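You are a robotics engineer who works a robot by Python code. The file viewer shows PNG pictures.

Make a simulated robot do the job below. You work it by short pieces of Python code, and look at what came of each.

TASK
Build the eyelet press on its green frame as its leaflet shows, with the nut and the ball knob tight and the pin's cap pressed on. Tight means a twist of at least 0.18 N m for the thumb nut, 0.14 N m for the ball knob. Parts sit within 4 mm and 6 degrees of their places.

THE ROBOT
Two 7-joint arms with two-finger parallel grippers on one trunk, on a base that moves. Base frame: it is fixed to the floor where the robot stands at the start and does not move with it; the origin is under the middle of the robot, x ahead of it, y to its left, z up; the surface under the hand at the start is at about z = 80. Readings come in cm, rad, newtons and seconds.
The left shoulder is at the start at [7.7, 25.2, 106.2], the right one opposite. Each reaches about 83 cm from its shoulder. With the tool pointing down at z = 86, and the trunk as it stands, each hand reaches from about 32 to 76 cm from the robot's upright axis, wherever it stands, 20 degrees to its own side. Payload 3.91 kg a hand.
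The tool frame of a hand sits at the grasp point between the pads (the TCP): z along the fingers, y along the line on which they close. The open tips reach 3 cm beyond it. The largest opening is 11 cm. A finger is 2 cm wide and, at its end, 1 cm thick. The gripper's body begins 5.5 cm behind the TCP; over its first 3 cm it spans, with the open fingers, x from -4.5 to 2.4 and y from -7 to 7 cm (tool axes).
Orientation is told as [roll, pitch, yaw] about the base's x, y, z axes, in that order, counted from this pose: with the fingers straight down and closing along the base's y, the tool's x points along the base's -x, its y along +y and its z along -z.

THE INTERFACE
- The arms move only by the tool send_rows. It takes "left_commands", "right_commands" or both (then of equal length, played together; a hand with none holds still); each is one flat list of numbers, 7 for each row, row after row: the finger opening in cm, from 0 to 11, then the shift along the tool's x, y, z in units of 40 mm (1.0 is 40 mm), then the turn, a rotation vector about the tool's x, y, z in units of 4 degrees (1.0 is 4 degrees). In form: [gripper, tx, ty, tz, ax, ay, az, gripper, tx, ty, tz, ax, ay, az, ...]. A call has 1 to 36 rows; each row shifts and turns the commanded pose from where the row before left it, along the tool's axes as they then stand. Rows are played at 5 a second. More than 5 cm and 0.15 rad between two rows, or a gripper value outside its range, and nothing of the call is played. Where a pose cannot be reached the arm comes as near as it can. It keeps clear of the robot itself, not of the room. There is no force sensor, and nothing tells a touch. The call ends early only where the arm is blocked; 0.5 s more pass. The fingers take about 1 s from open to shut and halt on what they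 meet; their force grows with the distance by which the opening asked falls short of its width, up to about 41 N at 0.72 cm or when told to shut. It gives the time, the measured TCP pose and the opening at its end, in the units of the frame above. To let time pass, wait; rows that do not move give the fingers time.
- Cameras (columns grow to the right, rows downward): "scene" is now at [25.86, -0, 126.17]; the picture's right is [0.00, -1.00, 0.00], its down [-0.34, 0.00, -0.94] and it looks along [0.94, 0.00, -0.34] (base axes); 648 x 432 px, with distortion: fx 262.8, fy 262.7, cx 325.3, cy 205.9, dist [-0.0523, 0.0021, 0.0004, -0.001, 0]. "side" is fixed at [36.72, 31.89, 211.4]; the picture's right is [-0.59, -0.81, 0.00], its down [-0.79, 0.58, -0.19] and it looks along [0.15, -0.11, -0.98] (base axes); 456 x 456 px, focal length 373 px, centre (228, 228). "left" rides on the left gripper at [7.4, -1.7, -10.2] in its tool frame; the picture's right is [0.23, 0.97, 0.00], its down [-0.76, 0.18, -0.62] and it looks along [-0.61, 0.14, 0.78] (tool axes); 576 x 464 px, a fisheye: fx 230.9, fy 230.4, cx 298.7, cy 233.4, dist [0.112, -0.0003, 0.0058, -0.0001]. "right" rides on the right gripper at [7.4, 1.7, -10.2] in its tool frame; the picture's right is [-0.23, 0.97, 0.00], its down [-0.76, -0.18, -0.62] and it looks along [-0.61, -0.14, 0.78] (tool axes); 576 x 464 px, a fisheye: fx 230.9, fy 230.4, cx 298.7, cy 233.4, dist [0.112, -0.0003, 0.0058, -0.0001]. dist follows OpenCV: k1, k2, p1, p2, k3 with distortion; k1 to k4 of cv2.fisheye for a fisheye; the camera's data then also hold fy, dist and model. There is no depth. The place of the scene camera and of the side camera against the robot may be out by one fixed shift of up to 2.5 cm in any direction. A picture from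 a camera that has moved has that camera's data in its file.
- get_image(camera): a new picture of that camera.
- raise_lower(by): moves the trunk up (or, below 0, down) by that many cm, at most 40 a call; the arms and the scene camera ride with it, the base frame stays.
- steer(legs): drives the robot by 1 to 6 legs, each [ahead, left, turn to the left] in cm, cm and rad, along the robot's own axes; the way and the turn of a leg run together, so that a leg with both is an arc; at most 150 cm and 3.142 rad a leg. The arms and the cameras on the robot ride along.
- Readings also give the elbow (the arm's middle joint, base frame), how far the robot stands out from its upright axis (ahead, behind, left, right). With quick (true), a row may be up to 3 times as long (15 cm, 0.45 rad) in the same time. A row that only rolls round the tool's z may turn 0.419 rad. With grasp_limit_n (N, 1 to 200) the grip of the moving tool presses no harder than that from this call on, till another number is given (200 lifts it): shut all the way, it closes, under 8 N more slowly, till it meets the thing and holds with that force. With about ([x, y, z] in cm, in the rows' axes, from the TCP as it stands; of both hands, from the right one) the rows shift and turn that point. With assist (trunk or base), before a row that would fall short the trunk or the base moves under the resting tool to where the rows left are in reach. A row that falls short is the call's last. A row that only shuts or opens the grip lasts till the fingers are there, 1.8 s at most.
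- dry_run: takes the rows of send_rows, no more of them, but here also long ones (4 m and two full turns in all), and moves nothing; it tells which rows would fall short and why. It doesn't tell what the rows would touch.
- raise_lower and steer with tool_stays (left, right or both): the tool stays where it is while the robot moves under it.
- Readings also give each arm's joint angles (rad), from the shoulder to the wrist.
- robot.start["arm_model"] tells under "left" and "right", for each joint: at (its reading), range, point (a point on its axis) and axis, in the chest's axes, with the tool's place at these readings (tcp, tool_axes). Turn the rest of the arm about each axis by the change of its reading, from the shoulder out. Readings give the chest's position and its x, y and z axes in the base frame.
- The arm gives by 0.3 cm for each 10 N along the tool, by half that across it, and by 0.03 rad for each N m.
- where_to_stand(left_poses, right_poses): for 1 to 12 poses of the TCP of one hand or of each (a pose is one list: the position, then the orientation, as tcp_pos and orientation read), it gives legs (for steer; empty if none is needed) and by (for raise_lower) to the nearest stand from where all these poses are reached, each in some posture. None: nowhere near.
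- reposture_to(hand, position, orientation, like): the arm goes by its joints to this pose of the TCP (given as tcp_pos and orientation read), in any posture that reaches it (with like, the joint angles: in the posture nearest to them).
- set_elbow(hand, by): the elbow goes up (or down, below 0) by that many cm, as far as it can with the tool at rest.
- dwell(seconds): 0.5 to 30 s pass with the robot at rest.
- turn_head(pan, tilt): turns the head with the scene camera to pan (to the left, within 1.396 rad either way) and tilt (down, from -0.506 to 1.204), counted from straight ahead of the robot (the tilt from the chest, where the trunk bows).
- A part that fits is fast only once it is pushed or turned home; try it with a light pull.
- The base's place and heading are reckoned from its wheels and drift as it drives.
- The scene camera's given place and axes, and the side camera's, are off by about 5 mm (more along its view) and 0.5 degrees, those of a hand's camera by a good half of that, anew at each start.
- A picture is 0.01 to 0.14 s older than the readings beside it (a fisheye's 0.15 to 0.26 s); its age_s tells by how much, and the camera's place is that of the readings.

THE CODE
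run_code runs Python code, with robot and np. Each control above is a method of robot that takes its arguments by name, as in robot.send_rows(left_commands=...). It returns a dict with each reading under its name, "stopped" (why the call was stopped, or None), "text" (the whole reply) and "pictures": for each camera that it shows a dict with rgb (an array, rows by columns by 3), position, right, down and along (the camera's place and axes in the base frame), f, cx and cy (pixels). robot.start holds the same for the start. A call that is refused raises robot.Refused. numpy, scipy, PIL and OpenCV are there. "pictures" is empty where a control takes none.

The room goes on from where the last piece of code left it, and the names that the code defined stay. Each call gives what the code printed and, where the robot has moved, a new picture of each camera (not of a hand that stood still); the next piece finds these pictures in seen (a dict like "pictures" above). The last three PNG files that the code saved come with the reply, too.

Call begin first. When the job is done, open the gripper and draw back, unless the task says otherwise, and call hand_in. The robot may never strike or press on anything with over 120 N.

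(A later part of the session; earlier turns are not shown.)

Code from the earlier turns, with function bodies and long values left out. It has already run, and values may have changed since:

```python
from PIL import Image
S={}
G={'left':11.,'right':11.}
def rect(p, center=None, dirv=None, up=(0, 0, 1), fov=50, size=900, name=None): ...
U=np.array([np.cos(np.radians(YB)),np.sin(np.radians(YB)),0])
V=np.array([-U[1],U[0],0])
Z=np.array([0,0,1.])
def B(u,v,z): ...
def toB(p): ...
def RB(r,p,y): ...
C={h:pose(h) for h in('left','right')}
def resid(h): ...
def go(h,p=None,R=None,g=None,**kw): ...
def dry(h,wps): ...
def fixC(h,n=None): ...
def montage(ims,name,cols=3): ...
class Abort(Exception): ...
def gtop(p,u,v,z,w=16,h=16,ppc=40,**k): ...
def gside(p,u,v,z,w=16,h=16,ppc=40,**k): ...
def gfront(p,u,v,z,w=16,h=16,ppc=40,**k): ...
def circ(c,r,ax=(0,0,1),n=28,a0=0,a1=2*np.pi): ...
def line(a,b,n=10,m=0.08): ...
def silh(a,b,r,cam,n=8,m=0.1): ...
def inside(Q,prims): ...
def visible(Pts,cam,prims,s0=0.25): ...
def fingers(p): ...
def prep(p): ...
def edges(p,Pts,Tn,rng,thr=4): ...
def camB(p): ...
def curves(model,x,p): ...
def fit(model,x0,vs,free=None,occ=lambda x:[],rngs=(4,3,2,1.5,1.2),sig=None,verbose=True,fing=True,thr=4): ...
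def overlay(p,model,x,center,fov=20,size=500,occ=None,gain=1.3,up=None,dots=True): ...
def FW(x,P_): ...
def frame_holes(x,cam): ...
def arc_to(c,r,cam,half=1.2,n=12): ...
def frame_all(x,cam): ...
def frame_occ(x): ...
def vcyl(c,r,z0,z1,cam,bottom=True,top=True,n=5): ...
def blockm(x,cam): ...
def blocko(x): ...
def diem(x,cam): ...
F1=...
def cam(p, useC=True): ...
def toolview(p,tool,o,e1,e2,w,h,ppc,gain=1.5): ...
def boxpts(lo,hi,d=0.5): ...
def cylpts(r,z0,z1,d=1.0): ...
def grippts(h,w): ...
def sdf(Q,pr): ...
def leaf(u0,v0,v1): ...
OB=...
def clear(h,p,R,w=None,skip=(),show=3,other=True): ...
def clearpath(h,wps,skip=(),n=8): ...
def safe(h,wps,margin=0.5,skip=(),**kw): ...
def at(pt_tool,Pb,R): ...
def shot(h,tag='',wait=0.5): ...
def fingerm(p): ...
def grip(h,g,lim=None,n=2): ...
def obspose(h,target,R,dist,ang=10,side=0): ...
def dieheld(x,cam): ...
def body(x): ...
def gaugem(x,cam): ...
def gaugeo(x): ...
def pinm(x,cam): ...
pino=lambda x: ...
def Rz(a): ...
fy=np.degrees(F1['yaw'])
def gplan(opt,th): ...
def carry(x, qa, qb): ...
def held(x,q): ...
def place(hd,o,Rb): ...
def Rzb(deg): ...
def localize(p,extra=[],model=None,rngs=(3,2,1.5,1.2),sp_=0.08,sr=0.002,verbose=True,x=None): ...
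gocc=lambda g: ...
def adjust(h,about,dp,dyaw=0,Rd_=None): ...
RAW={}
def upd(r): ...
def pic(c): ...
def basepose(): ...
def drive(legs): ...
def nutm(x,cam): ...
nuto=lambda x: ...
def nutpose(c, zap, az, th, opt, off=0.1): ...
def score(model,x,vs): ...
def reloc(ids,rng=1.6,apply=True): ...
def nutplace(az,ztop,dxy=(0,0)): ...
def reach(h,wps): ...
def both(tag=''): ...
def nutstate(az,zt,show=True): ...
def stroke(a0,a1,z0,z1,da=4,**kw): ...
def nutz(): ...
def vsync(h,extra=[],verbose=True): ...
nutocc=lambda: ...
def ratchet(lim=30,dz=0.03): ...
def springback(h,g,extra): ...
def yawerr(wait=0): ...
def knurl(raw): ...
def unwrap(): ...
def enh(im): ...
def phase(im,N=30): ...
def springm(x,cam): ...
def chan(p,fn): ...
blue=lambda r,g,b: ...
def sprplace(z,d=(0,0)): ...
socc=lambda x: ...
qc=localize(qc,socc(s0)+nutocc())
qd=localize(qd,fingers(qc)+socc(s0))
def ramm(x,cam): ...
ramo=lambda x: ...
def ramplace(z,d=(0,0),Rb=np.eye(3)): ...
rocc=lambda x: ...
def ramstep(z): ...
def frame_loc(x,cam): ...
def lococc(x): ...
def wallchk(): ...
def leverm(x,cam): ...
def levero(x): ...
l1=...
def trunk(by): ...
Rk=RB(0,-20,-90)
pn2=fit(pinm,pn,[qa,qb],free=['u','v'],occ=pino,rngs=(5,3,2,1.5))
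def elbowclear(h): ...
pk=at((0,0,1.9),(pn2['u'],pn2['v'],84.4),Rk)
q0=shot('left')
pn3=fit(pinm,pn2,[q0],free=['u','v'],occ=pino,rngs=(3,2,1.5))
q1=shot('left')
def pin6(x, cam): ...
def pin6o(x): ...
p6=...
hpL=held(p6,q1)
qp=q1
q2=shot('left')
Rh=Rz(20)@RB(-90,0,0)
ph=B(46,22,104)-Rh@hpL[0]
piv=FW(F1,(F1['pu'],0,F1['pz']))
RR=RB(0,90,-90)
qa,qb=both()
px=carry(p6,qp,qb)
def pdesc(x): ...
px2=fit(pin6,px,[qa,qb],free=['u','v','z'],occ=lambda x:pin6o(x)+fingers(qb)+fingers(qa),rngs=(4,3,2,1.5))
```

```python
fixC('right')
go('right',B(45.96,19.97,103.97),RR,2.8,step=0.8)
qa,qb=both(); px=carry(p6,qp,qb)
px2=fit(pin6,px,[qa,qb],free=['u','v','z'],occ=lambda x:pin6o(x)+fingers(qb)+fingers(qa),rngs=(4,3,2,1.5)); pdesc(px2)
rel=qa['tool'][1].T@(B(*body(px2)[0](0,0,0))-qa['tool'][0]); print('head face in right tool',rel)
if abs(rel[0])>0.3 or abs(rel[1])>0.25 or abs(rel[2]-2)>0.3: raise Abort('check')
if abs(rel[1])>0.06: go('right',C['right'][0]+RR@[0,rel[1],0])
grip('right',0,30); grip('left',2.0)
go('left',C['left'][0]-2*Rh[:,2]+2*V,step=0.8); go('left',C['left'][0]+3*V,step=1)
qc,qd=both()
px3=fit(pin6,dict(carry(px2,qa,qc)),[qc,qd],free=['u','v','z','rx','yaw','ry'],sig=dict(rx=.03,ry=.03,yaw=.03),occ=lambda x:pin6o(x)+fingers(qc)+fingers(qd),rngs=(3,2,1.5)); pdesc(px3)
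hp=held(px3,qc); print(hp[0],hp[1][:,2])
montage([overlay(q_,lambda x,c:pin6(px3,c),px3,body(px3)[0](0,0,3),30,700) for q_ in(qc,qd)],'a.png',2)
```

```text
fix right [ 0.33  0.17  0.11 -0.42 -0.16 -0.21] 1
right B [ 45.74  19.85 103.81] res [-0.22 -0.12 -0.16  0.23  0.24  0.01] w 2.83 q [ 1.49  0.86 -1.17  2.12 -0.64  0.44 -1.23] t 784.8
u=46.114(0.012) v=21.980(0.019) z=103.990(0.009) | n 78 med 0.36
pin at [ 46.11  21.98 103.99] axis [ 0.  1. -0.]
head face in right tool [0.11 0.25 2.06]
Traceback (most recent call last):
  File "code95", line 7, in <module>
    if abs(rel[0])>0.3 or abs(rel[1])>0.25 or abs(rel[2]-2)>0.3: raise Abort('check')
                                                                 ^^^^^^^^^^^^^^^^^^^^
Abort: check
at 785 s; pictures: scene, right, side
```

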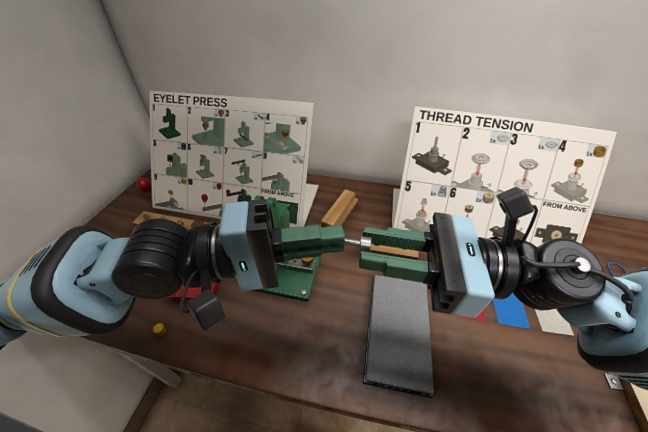

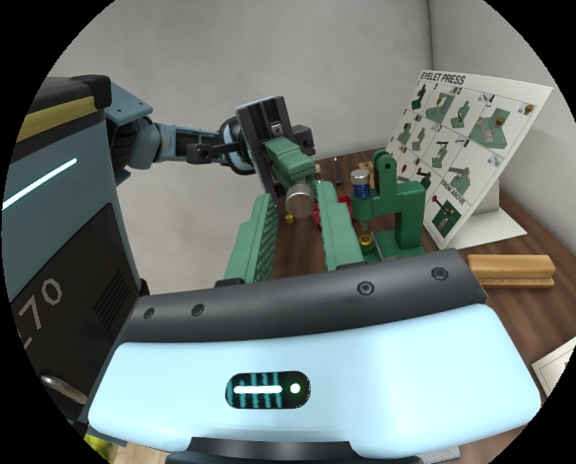

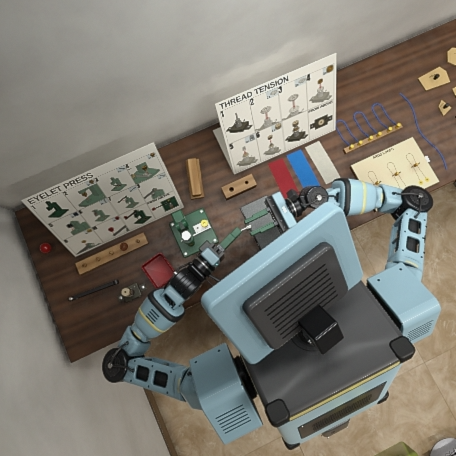

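```python
go('right',C['right'][0]+RR@[0.11,0.25,0.06])
qa,qb=both(); px=carry(p6,qp,qb)
px2=fit(pin6,px,[qa,qb],free=['u','v','z'],occ=lambda x:pin6o(x)+fingers(qb)+fingers(qa),rngs=(4,3,2,1.5)); pdesc(px2)
rel=qa['tool'][1].T@(B(*body(px2)[0](0,0,0))-qa['tool'][0]); print('head face in right tool',rel)
if abs(rel[0])>0.3 or abs(rel[1])>0.15 or abs(rel[2]-2)>0.3: raise Abort('check')
grip('right',0,30); grip('left',2.0)
go('left',C['left'][0]-2*Rh[:,2]+2*V,step=0.8); go('left',C['left'][0]+3*V,step=1)
qc,qd=both()
px3=fit(pin6,dict(carry(px2,qa,qc)),[qc,qd],free=['u','v','z','rx','yaw','ry'],sig=dict(rx=.03,ry=.03,yaw=.03),occ=lambda x:pin6o(x)+fingers(qc)+fingers(qd),rngs=(3,2,1.5)); pdesc(px3)
hp=held(px3,qc); print(hp[0],hp[1][:,2])
montage([overlay(q_,lambda x,c:pin6(px3,c),px3,body(px3)[0](0,0,3),30,700) for q_ in(qc,qd)],'a.png',2)
```

```text
right B [ 46.11  20.06 103.89] res [-0.1   0.03 -0.19  0.17  0.22  0.18] w 2.83 q [ 1.49  0.85 -1.17  2.11 -0.64  0.44 -1.23] t 785.9
u=46.152(0.011) v=21.913(0.021) z=104.003(0.009) | n 80 med 0.33
pin at [ 46.15  21.91 104.  ] axis [ 0.  1. -0.]
head face in right tool [0.02 0.02 1.9 ]
right grip 1.65 res [-0.11  0.04 -0.18  0.19  0.2   0.12]
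left grip 2.06 res [ 0.05 -0.09 -0.05 -0.1  -0.1  -0.09]
left B [ 44.83  32.06 103.87] res [ 0.05 -0.03 -0.13 -0.1  -0.1  -0.09] w 2.06 q [ 1.19  1.11 -0.93  2.4   1.67 -0.16  1.12] t 789.9
left B [ 44.94  35.05 103.86] res [ 0.16 -0.04 -0.14 -0.1  -0.1  -0.2 ] w 2.06 q [ 0.95  1.13 -0.64  2.38  2.03 -0.28  0.76] t 790.9
u=46.168(0.025) v=21.932(0.036) z=103.978(0.017) rx=2.182(0.029) yaw=-2.525(0.029) ry=1.566(0.009) | n 95 med 0.30
pin at [ 46.17  21.93 103.98] axis [-0.01  1.   -0.  ]
[-0.    0.03  1.92] [-0.01 -0.    1.  ]
at 791 s; pictures: scene, right, left, side, a.png
```

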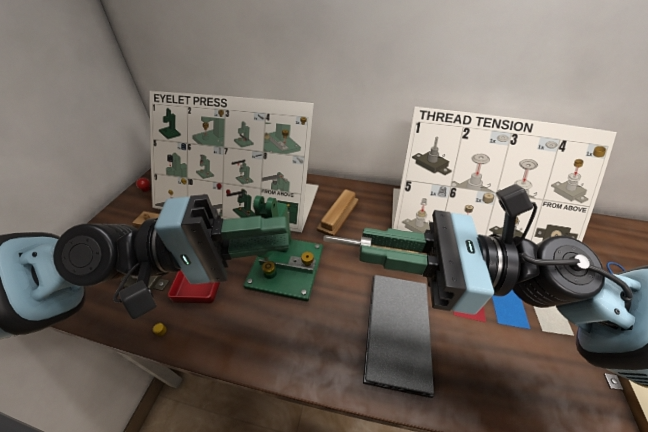

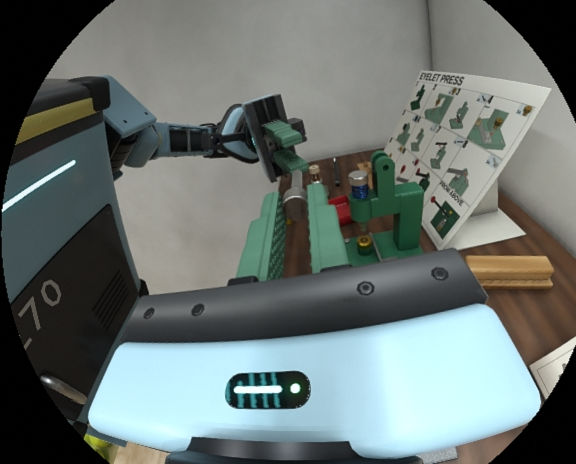

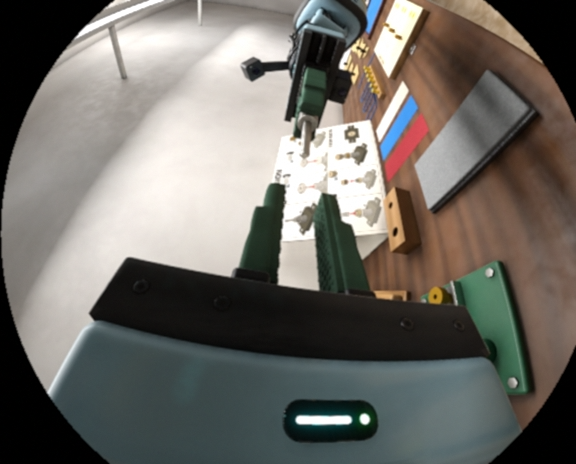

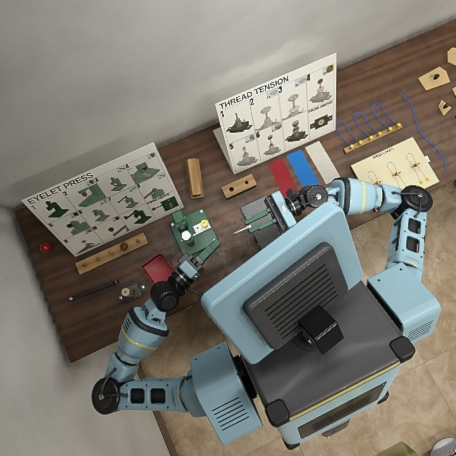

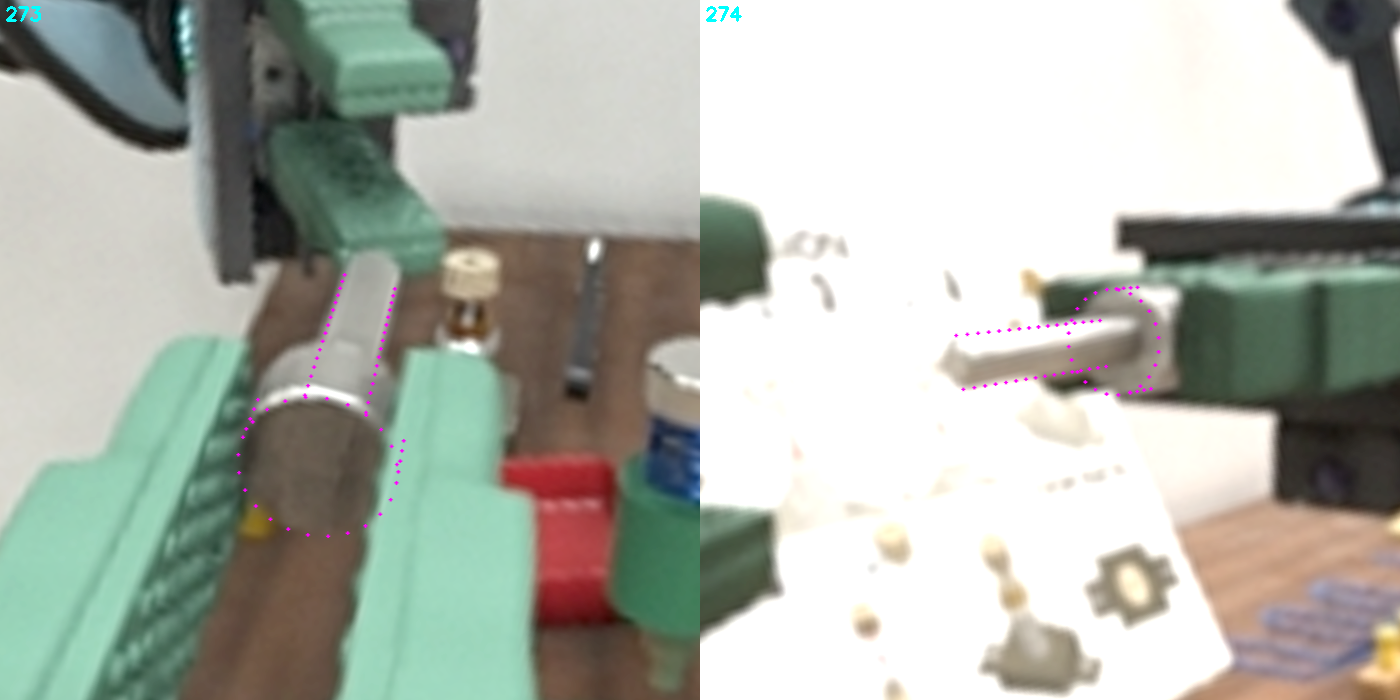

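```python
print(OB.keys())
for k,v in OB.items(): print(k, np.shape(v) if not isinstance(v,tuple) else v)
```

```text
dict_keys(['table', 'plate', 'boss', 'head', 'arm', 'col', 'fork', 'forktop', 'block', 'mat', 'leafL', 'leafR', 'wood', 'tray', 'tens', 'rack', 'frog', 'gauge', 'foot', 'stud', 'rail', 'pegs', 'spring', 'wall'])
table ('box', (33, -150, 75), (93, 96, 80))
plate ('box', (49.35944503866585, 31.19997846265786, 80), (63.05944503866584, 44.69997846265786, 81.37))
boss ('cyl', (53.159445038665844, 40.29997846265786, 81), (53.159445038665844, 40.29997846265786, 84), 1.4)
head ('cyl', (53.159445038665844, 40.29997846265786, 89.37), (53.159445038665844, 40.29997846265786, 92.97), 1.9)
arm ('box', (53.159445038665844, 38.59997846265786, 89.37), (62.659445038665844, 41.999978462657864, 92.97))
col ('box', (58.85944503866585, 38.499978462657864, 80), (62.659445038665844, 42.09997846265786, 92.97))
fork ('box', (55.409445038665844, 38.59997846265786, 92), (58.10944503866585, 41.95997846265786, 97.6))
forktop ('cyl', (56.74944503866584, 38.59997846265786, 97.61), (56.74944503866584, 41.93997846265786, 97.61), 1.34)
block ('box', (61.7, 10.3, 80), (66.2, 22, 83.43))
mat ('box', (37.5, 9, 80), (57, 20.5, 81.6))
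leafL ('obox', array([74.32, 59.25, 92.4 ]), array([[ 0.5 ,  0.  ,  0.87],
       [ 0.  ,  1.  ,  0.  ],
       [ 0.87,  0.  , -0.5 ]]), (15, 21.75, 1))
leafR ('obox', array([76.82, -7.  , 92.4 ]), array([[ 0.5 ,  0.  ,  0.87],
       [ 0.  ,  1.  ,  0.  ],
       [ 0.87,  0.  , -0.5 ]]), (15, 22.0, 1))
wood ('box', (66, 26, 80), (80, 35, 83.5))
tray ('box', (45, 48, 80), (58, 59, 83))
tens ('box', (44, 60.5, 80), (49.5, 71.5, 87.5))
rack ('box', (59, 53, 80), (65, 80.5, 83.5))
frog ('box', (35, -50, 80), (53.7, -24.2, 82.2))
gauge ('box', (54.7, 31.6, 81), (55.2, 43.4, 82.9))
foot ('box', (54.7, 31.6, 81), (58.1, 37.2, 81.8))
stud ('cyl', (np.float64(56.897823795985964), np.float64(33.12616375285059), 81), (np.float64(56.897823795985964), np.float64(33.12616375285059), 84.15), 1.25)
rail ('box', (58.8, -56, 80), (60.9, -25.3, 81.8))
pegs ('box', (59, -56, 80), (60.7, -27.3, 84.5))
spring ('cyl', (53.159445038665844, 40.29997846265786, 93), (53.159445038665844, 40.29997846265786, 96.7), 1.38)
wall ('box', (-50, 95.5, 0), (120, 110, 200))
at 791 s; pictures: none, as the robot has not moved
```

```python
r=robot.get_image(camera='scene'); Image.fromarray(r['pictures']['scene']['rgb']).resize((1296,864),Image.BICUBIC).save('a.png')
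r=robot.get_image(camera='side'); Image.fromarray(r['pictures']['side']['rgb']).resize((1140,1140),Image.BICUBIC).save('b.png')
r=robot.get_image(camera='left'); Image.fromarray(r['pictures']['left']['rgb']).resize((1152,928),Image.BICUBIC).save('c.png')
print(r['text'])
print(toB(C['left'][0]),toB(C['right'][0]),G)
```

```text
taken
[ 44.78  35.09 104.  ] [ 46.21  20.03 104.08] {'left': 2.0, 'right': 0}
at 791 s; pictures: a.png, b.png, c.png
```

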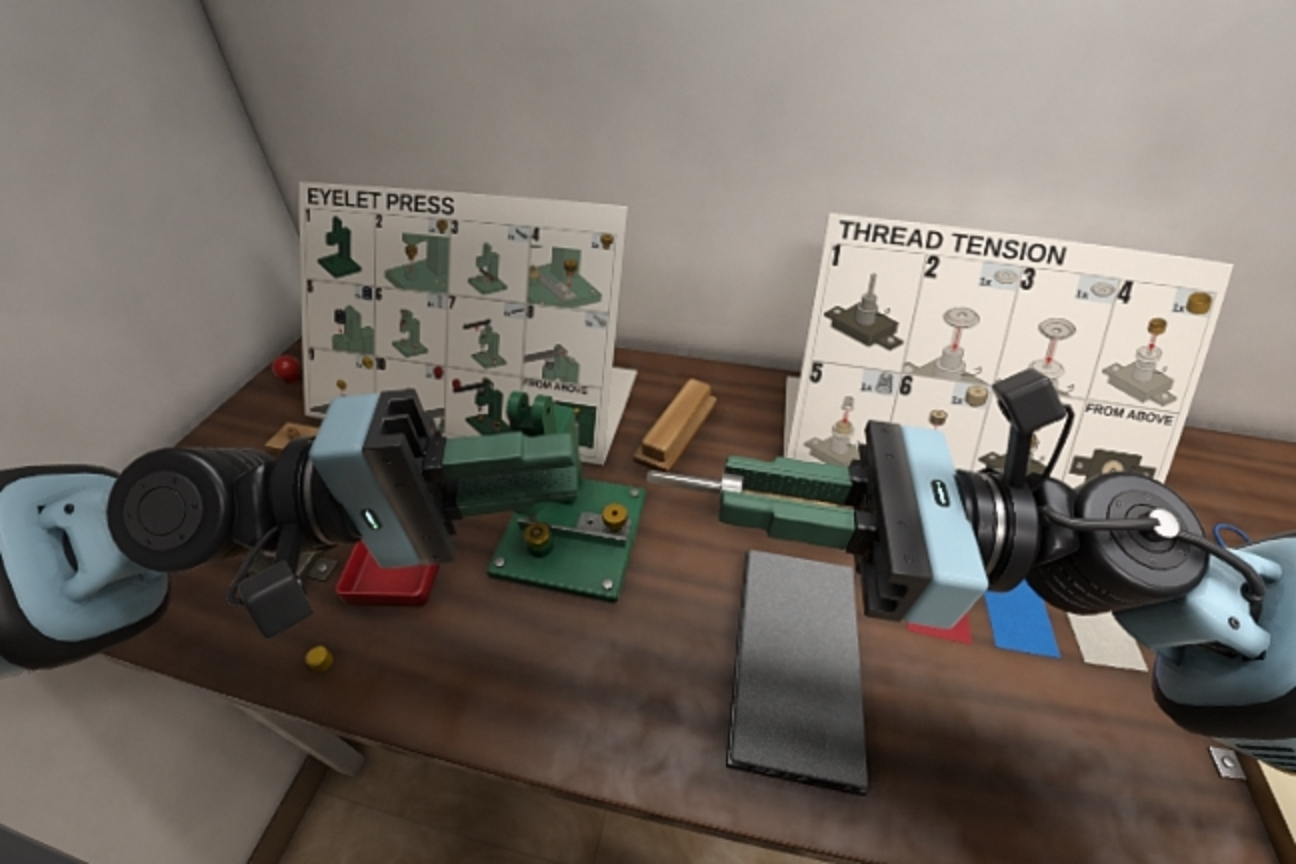

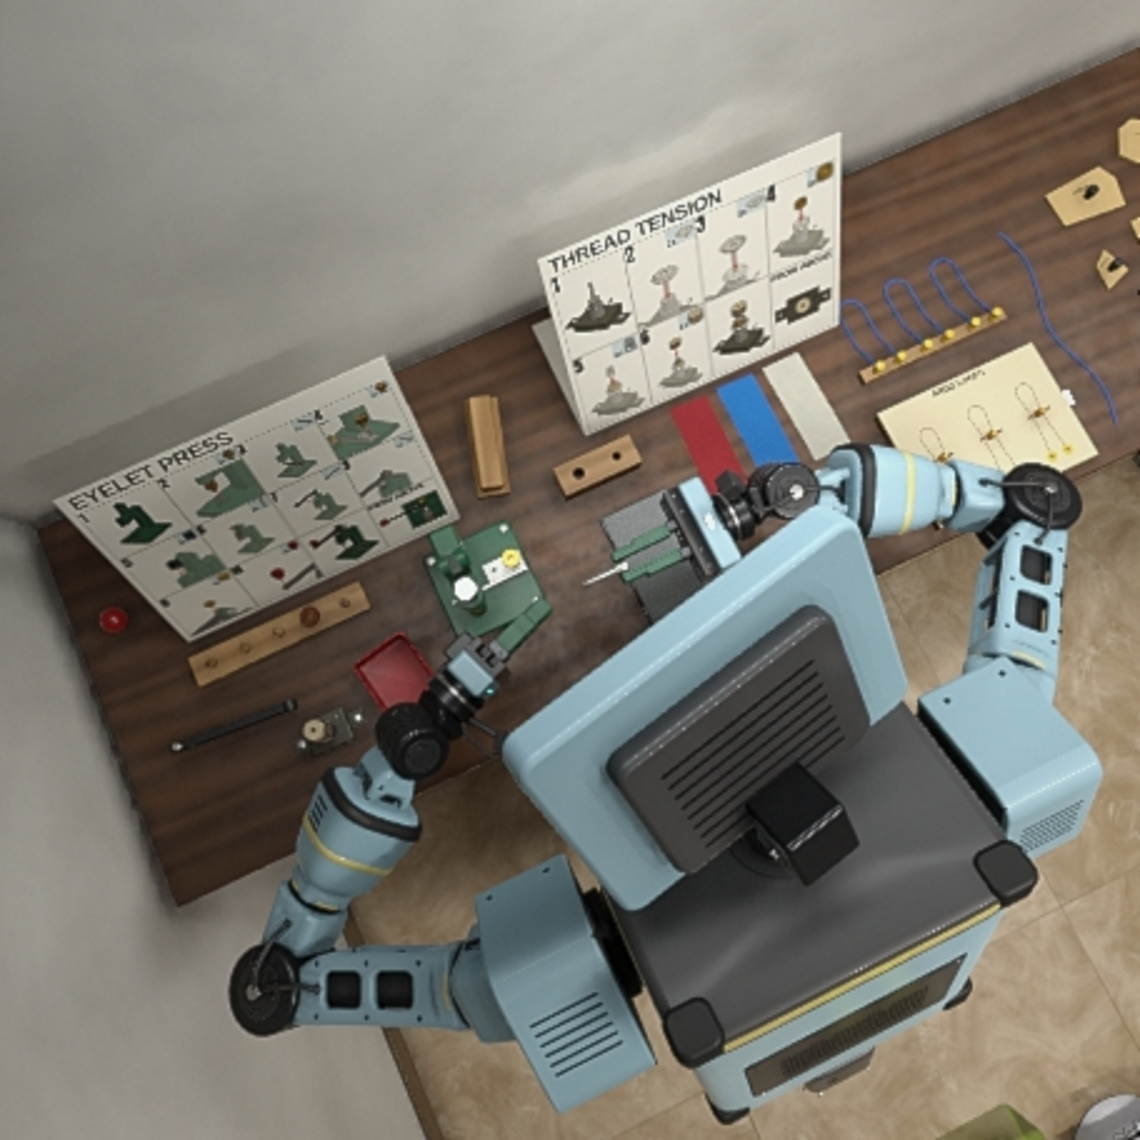

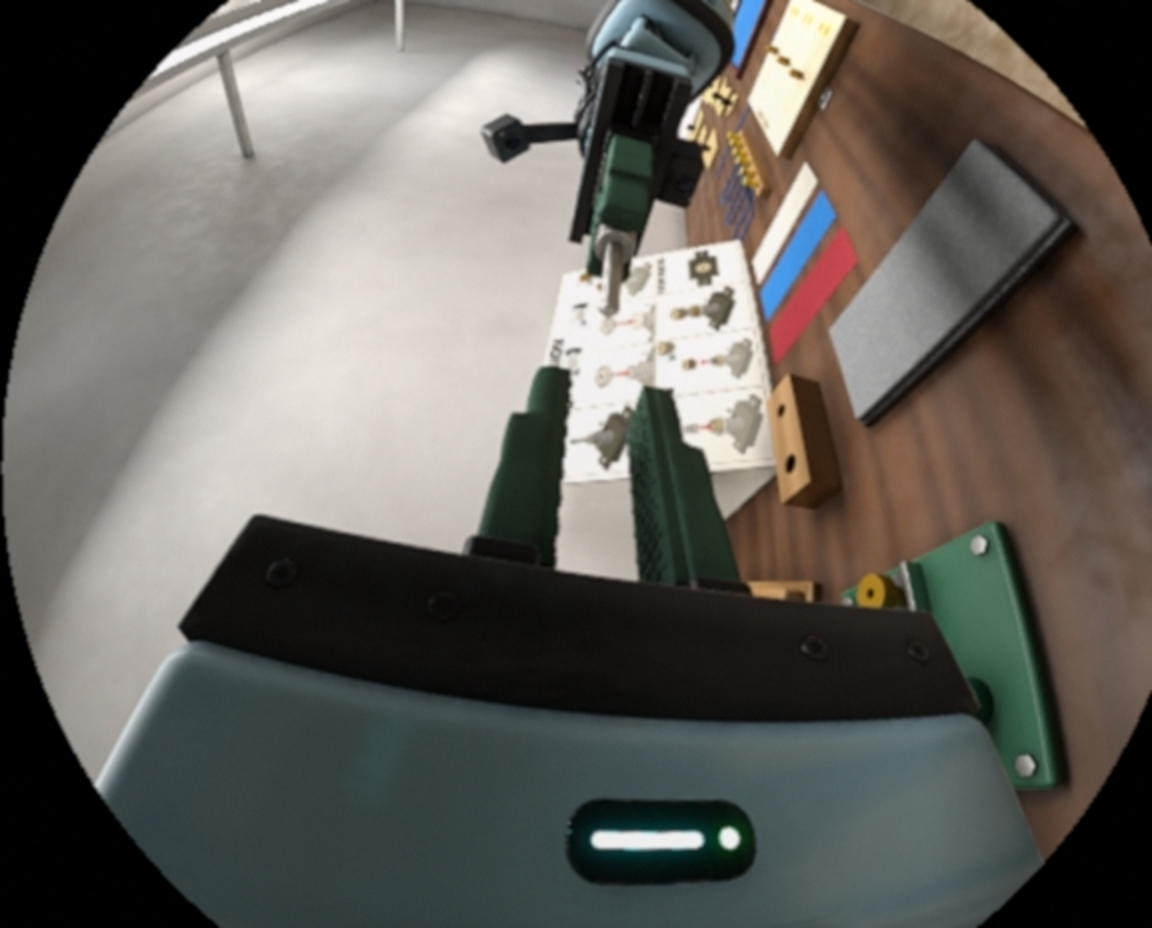

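```python
print(elbowclear('left')); wallchk()
safe('left',[(B(44.8,42,108),None,2.0)],margin=0.8)
print(elbowclear('left')); wallchk()
safe('left',[(B(46,50,106),Rz(10)@RB(-45,0,0),3.5)],margin=0.8)
print(elbowclear('left')); wallchk()
safe('left',[(B(48,58,102),RB(0,0,0),3.5)],margin=0.8)
print(elbowclear('left')); wallchk()
```

```text
[(10.5, 'wall'), (15.5, 'table')]
   left extent V 85.3 elbow [20.27 77.47 99.14]
clear [(7.12, 'body', 'spring')]
left B [ 44.73  41.85 107.93] res [-0.07 -0.15 -0.07 -0.01 -0.   -0.2 ] w 2.06 q [ 0.62  1.24 -0.13  2.35  2.44 -0.47  0.52] t 792.4
[(8.6, 'wall'), (20.3, 'table')]
   left extent V 87.5 elbow [ 15.38  79.41 101.51]
clear [(9.02, 'finger', 'spring')]
left B [ 46.36  49.87 105.72] res [ 0.36 -0.13 -0.28  0.14 -0.32  0.  ] w 3.44 q [ 1.29  1.27 -0.45  2.1   2.04 -1.36  0.95] t 794.2
[(8.4, 'wall'), (21.5, 'table')]
   left extent V 87.4 elbow [ 21.11  79.58 106.49]
clear [(10.9, 'finger', 'spring')]
left B [ 48.23  57.99 101.78] res [ 0.23 -0.01 -0.22  0.06  0.06 -0.08] w 3.44 q [ 1.74  1.13 -0.92  2.    1.6  -1.96  0.84] t 796.1
[(11.1, 'wall'), (20.6, 'tens')]
   left extent V 85.1 elbow [ 27.02  76.92 109.28]
at 796 s; pictures: scene, left, side
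```

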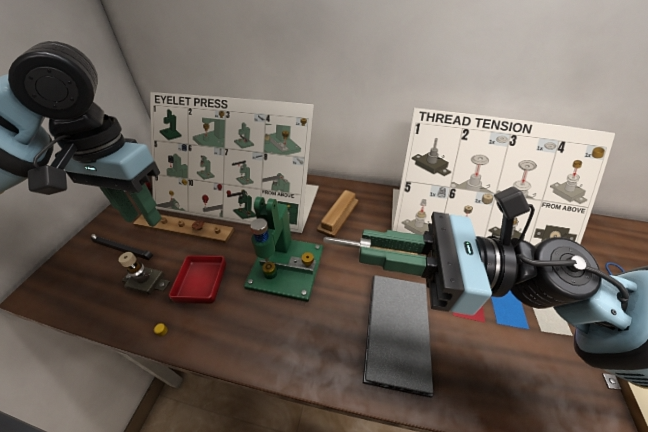

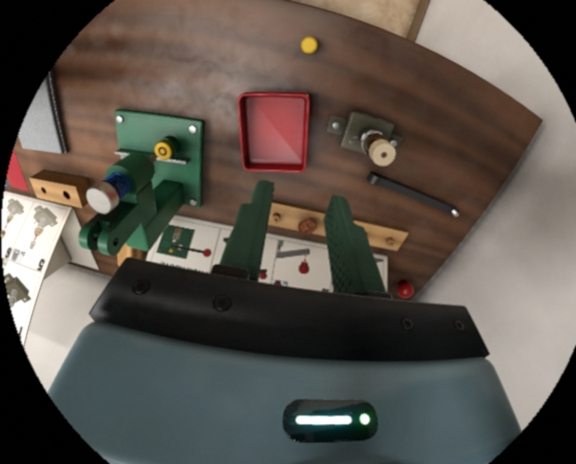

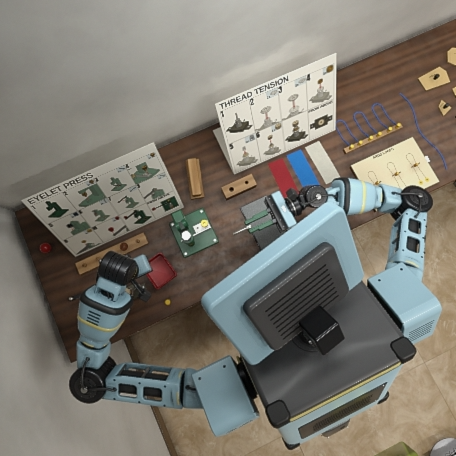

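```python
vsync('left')
qa=shot('left')
safe('left',[(B(53,68,97),RB(0,0,-45),3.5)],margin=0.8); wallchk()
qb=shot('left')
safe('left',[(B(52.5,72,92.5),RB(0,0,-95),3.5)],margin=0.8); wallchk()
qd=shot('left')
l2=fit(leverm,l1,[qa,qb,qd],free=['u','v','z','yaw','Ls'],occ=levero,sig={'yaw':0.05})
montage([overlay(q,leverm,l2,(52.5,77,81),fov=f,size=600,occ=levero,gain=1.8) for q,f in[(qa,36),(qb,45),(qd,55)]],'a.png')
```

```text
vsync left [ 0.08 -0.09  0.01] [-0.08 -0.01 -0.11] loc-meas [-0.06  0.01  0.08]
clear [(6.56, 'finger', 'tens')]
left B [53.04 68.05 96.87] res [ 0.04  0.05 -0.13 -0.12 -0.12 -0.23] w 3.44 q [ 1.7   1.21 -1.01  1.69  1.47 -1.8  -0.35] t 798.8
   left extent V 85.7 elbow [ 24.81  78.09 109.17]
clear [(2.01, 'finger', 'tens')]
left B [52.57 71.98 92.47] res [ 0.07 -0.02 -0.03 -0.07 -0.17 -0.02] w 3.44 q [ 1.59  1.27 -1.02  1.64  1.45 -1.68 -1.33] t 801.4
   left extent V 86.1 elbow [ 22.48  79.07 108.8 ]
u=51.930(0.011) v=69.456(0.030) z=80.428(0.051) yaw=-1.664(0.001) Ls=16.442(0.089) | n 317 med 0.37
at 802 s; pictures: scene, left, side, a.png
```

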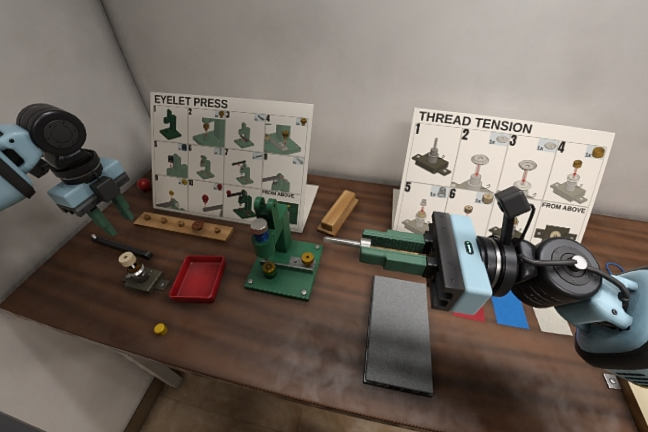

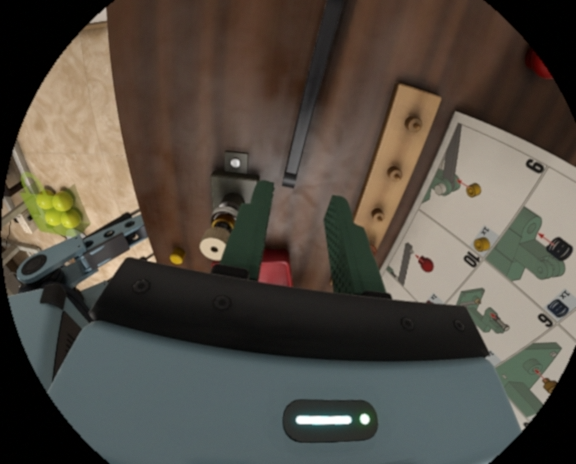

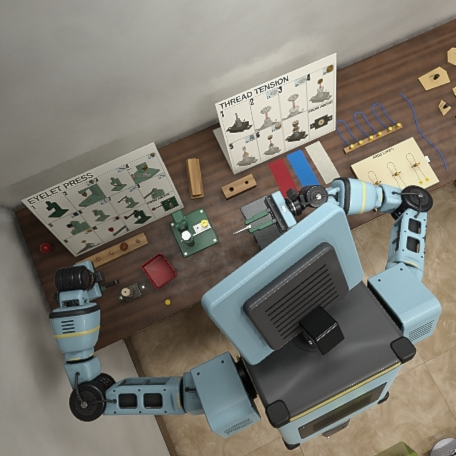

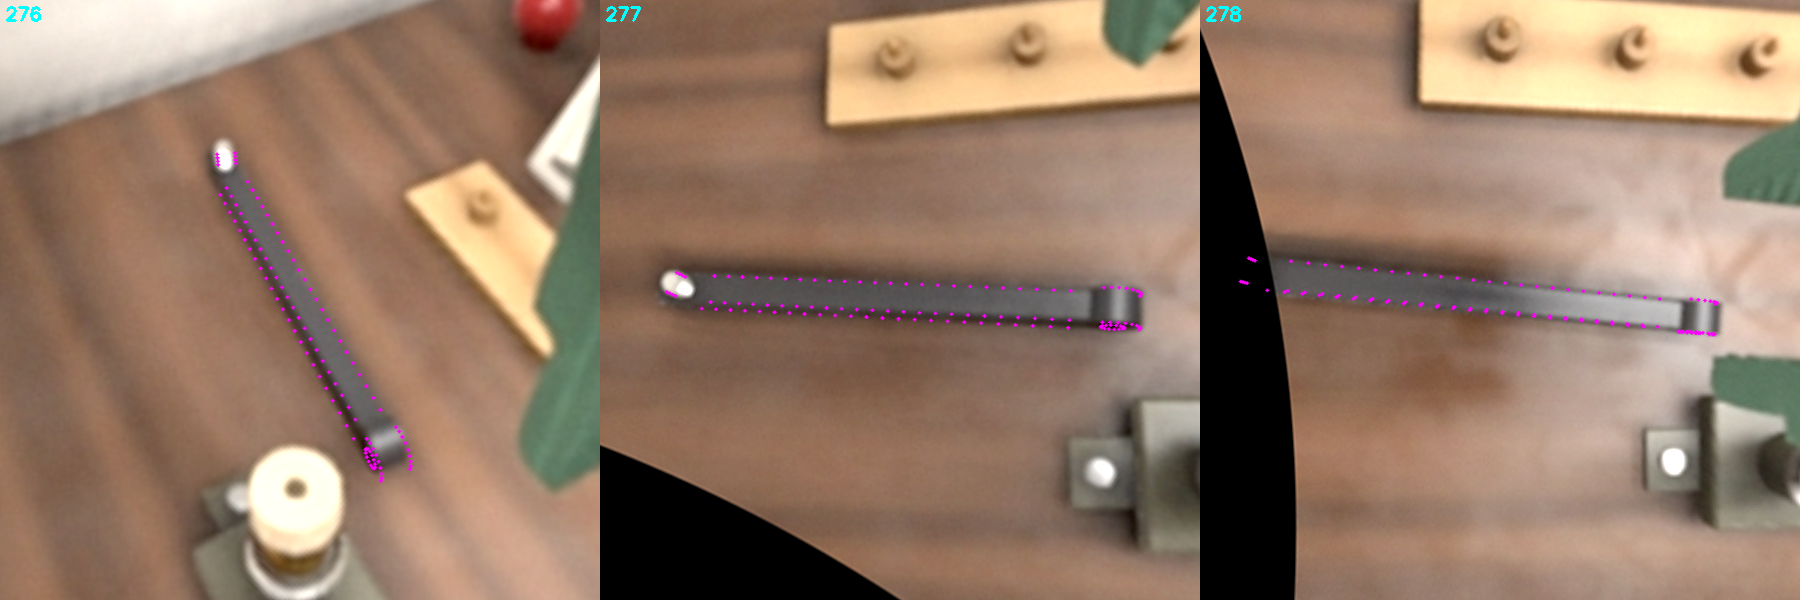

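```python
safe('left',[(B(52.7,78.3,90),RB(0,0,-95),3.5)],margin=0.8); wallchk()
qe=shot('left')
x0=dict(l1); x0['z']=81.0
l2=fit(leverm,x0,[qa,qb,qd,qe],free=['u','v','yaw','Ls'],occ=levero,sig={'yaw':0.05})
for q in(qa,qb,qd,qe): fit(leverm,l2,[q],free=['u','v','yaw'],occ=levero,sig={'yaw':0.05,'v':0.2})
montage([overlay(q,leverm,l2,(52.5,77,81),fov=f,size=700,occ=levero,gain=1.8) for q,f in[(qa,36),(qb,45),(qd,55),(qe,60)]],'a.png',2)
```

```text
clear [(1.78, 'finger', 'tens')]
left B [52.68 78.25 90.26] res [-0.02 -0.05  0.26 -0.24 -0.15  0.21] w 3.44 q [ 1.65  1.31 -1.13  1.45  1.47 -1.6  -1.53] t 802.7
   left extent V 89.1 elbow [ 21.93  79.12 108.88]
u=51.832(0.008) v=69.514(0.023) yaw=-1.659(0.001) Ls=15.921(0.032) | n 424 med 0.33
u=51.806(0.019) v=69.591(0.038) yaw=-1.659(0.002) | n 115 med 0.19
u=51.841(0.012) v=69.503(0.033) yaw=-1.660(0.001) | n 113 med 0.31
u=51.908(0.012) v=69.790(0.056) yaw=-1.665(0.002) | n 101 med 0.48
u=51.806(0.016) v=69.526(0.013) yaw=-1.663(0.002) | n 109 med 0.34
at 803 s; pictures: scene, left, side, a.png
```

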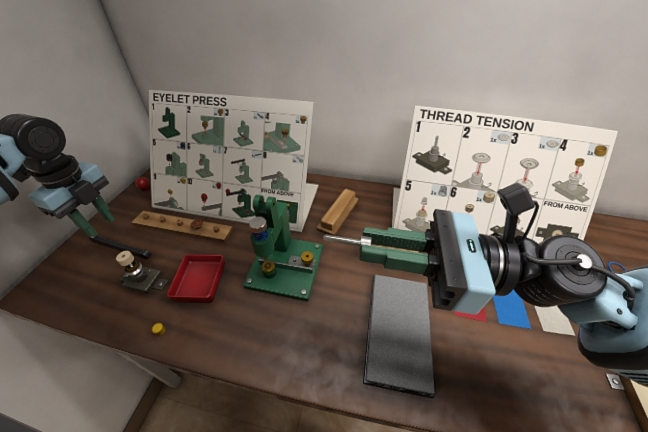

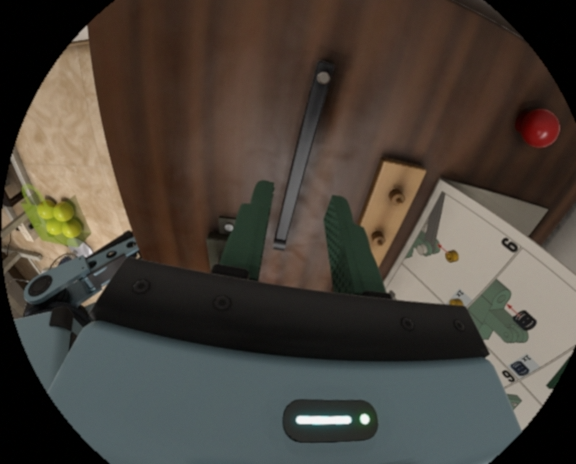

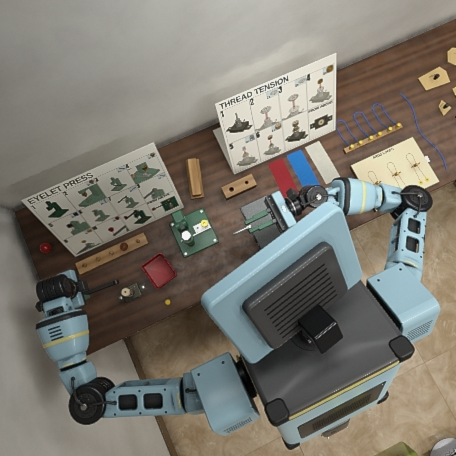

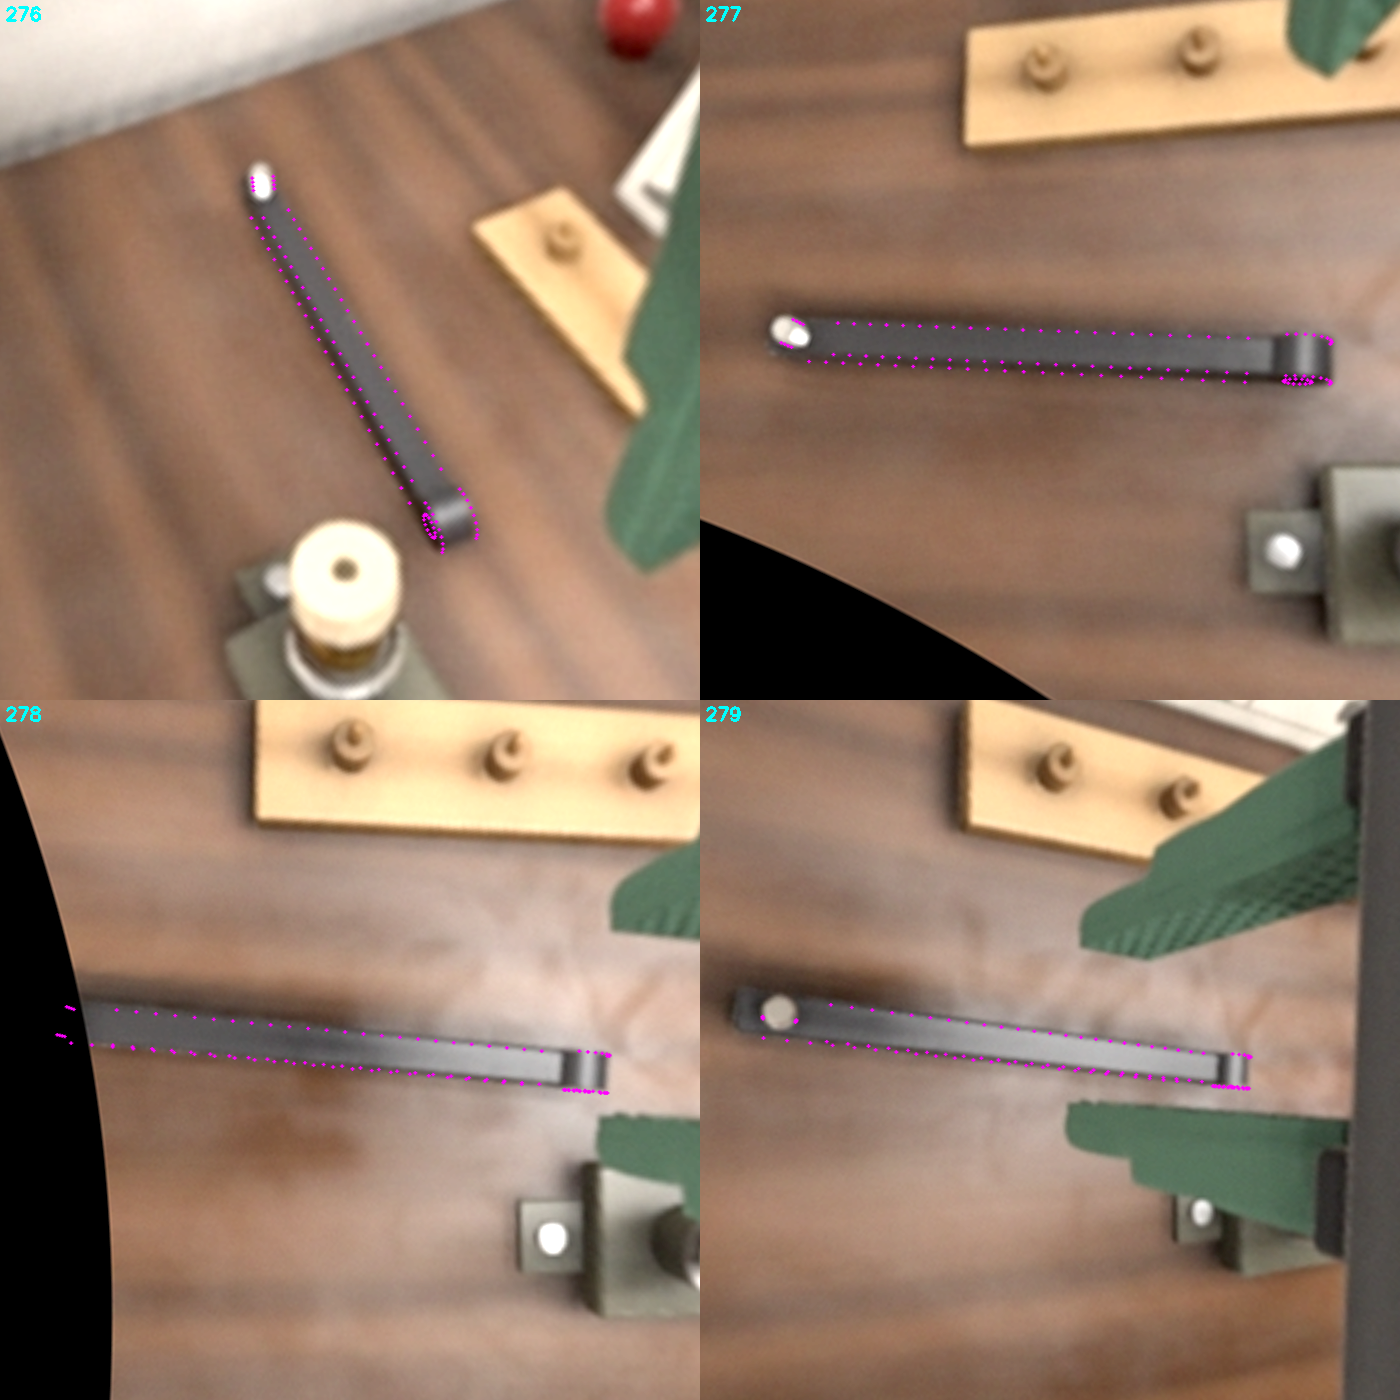

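```python
print('right res',resid('right'), RAW.get('chest'))
w,Rm=body(l2); gp=w(-8.2,0,0); print(gp,np.degrees(l2['yaw']))
RL=RB(0,0,np.degrees(l2['yaw'])-0.1)
safe('left',[(B(gp[0],gp[1],87),RL,3.0),(B(gp[0],gp[1],83.3),RL,3.0)],margin=0.2,step=1.5); wallchk()
qf=shot('left')
x=fit(leverm,l2,[qf],free=['u','v','yaw','z'],occ=levero,sig={'yaw':0.05,'v':0.2,'z':0.1})
print(held(x,qf))
montage([overlay(qf,leverm,x,(52.5,79,81),fov=70,size=800,occ=levero,gain=1.8)],'a.png',1)
```

```text
right res [-0.13  0.05 -0.19  0.17  0.21  0.18] None
[52.55 77.68 80.93] -95.04909108924969
clear [(3.9, 'finger', 'rack'), (0.3, 'finger', 'table')]
left B [52.76 77.74 83.25] res [ 0.21  0.06 -0.05 -0.19 -0.16  0.24] w 3.07 q [ 1.52  1.28 -1.16  1.43  1.44 -1.44 -1.52] t 804.7
   left extent V 88.5 elbow [ 22.22  79.22 106.63]
u=51.889(0.024) v=69.498(0.009) yaw=-1.661(0.002) z=80.764(0.099) | n 75 med 0.23
(array([-8.25,  0.01,  2.59]), array([[-1.  , -0.  ,  0.01],
       [-0.  ,  1.  ,  0.  ],
       [-0.01,  0.  , -1.  ]]))
at 805 s; pictures: scene, left, side, a.png
```

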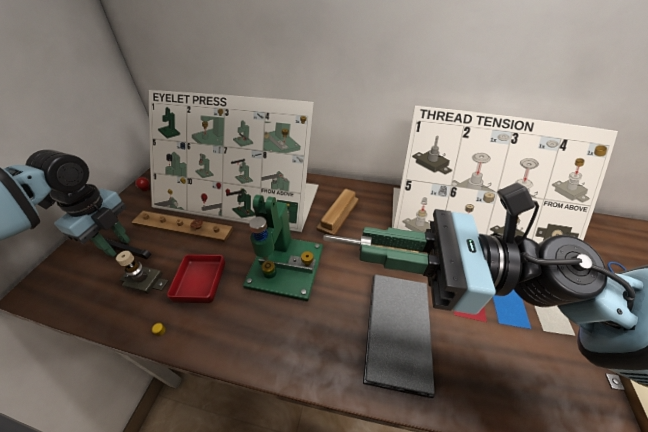

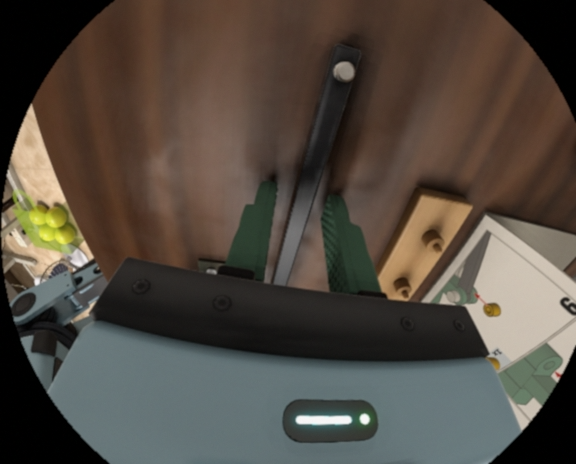

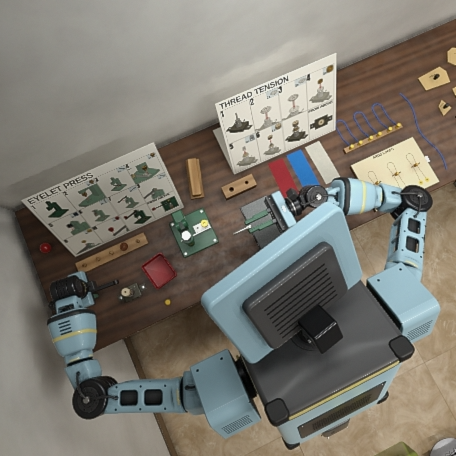

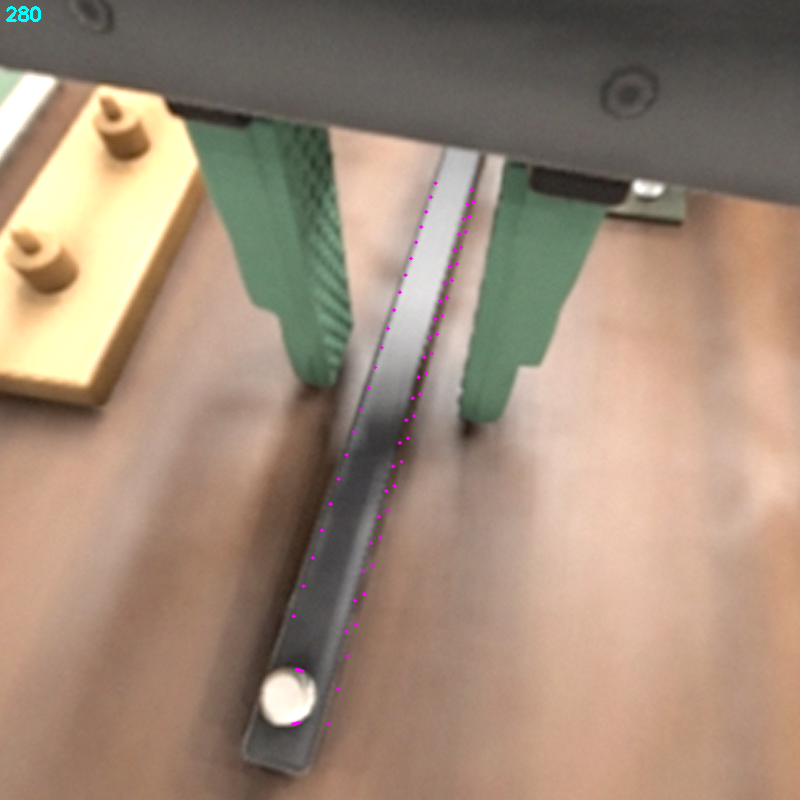

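```python
grip('left',0,20); grip('left',0,200)
qg=shot('left')
p,R=C['left']; go('left',p+B(0,0,1.5),step=0.5)
qh=shot('left')
go('left',p+B(0,0,10),step=2); wallchk()
qi=shot('left')
def toolview(q,c,fov,size=600,gain=1.8):
    pt,Rt=q['tool']; r=rect(q,pt+Rt@np.array(c,float),up=-Rt[:,0],fov=fov,size=size); return (255*np.clip(r['rgb']/255.*gain,0,1)**0.8).astype(np.uint8)
montage([toolview(q,(2,0,2),65) for q in(qg,qh,qi)],'a.png',3)
```

```text
left grip 1.15 res [ 0.18  0.08 -0.02 -0.19 -0.16  0.24]
left grip 1.14 res [ 0.18  0.08 -0.02 -0.18 -0.04  0.24]
left B [52.67 77.69 84.9 ] res [ 0.11  0.01  0.1  -0.18 -0.04  0.24] w 1.14 q [ 1.54  1.29 -1.15  1.45  1.44 -1.48 -1.51] t 808.6
left B [52.62 77.8  93.26] res [ 0.06  0.12 -0.04 -0.18 -0.04  0.24] w 1.14 q [ 1.67  1.31 -1.06  1.48  1.46 -1.69 -1.51] t 810.5
   left extent V 88.5 elbow [ 21.87  79.13 108.95]
at 811 s; pictures: scene, left, side, a.png
```

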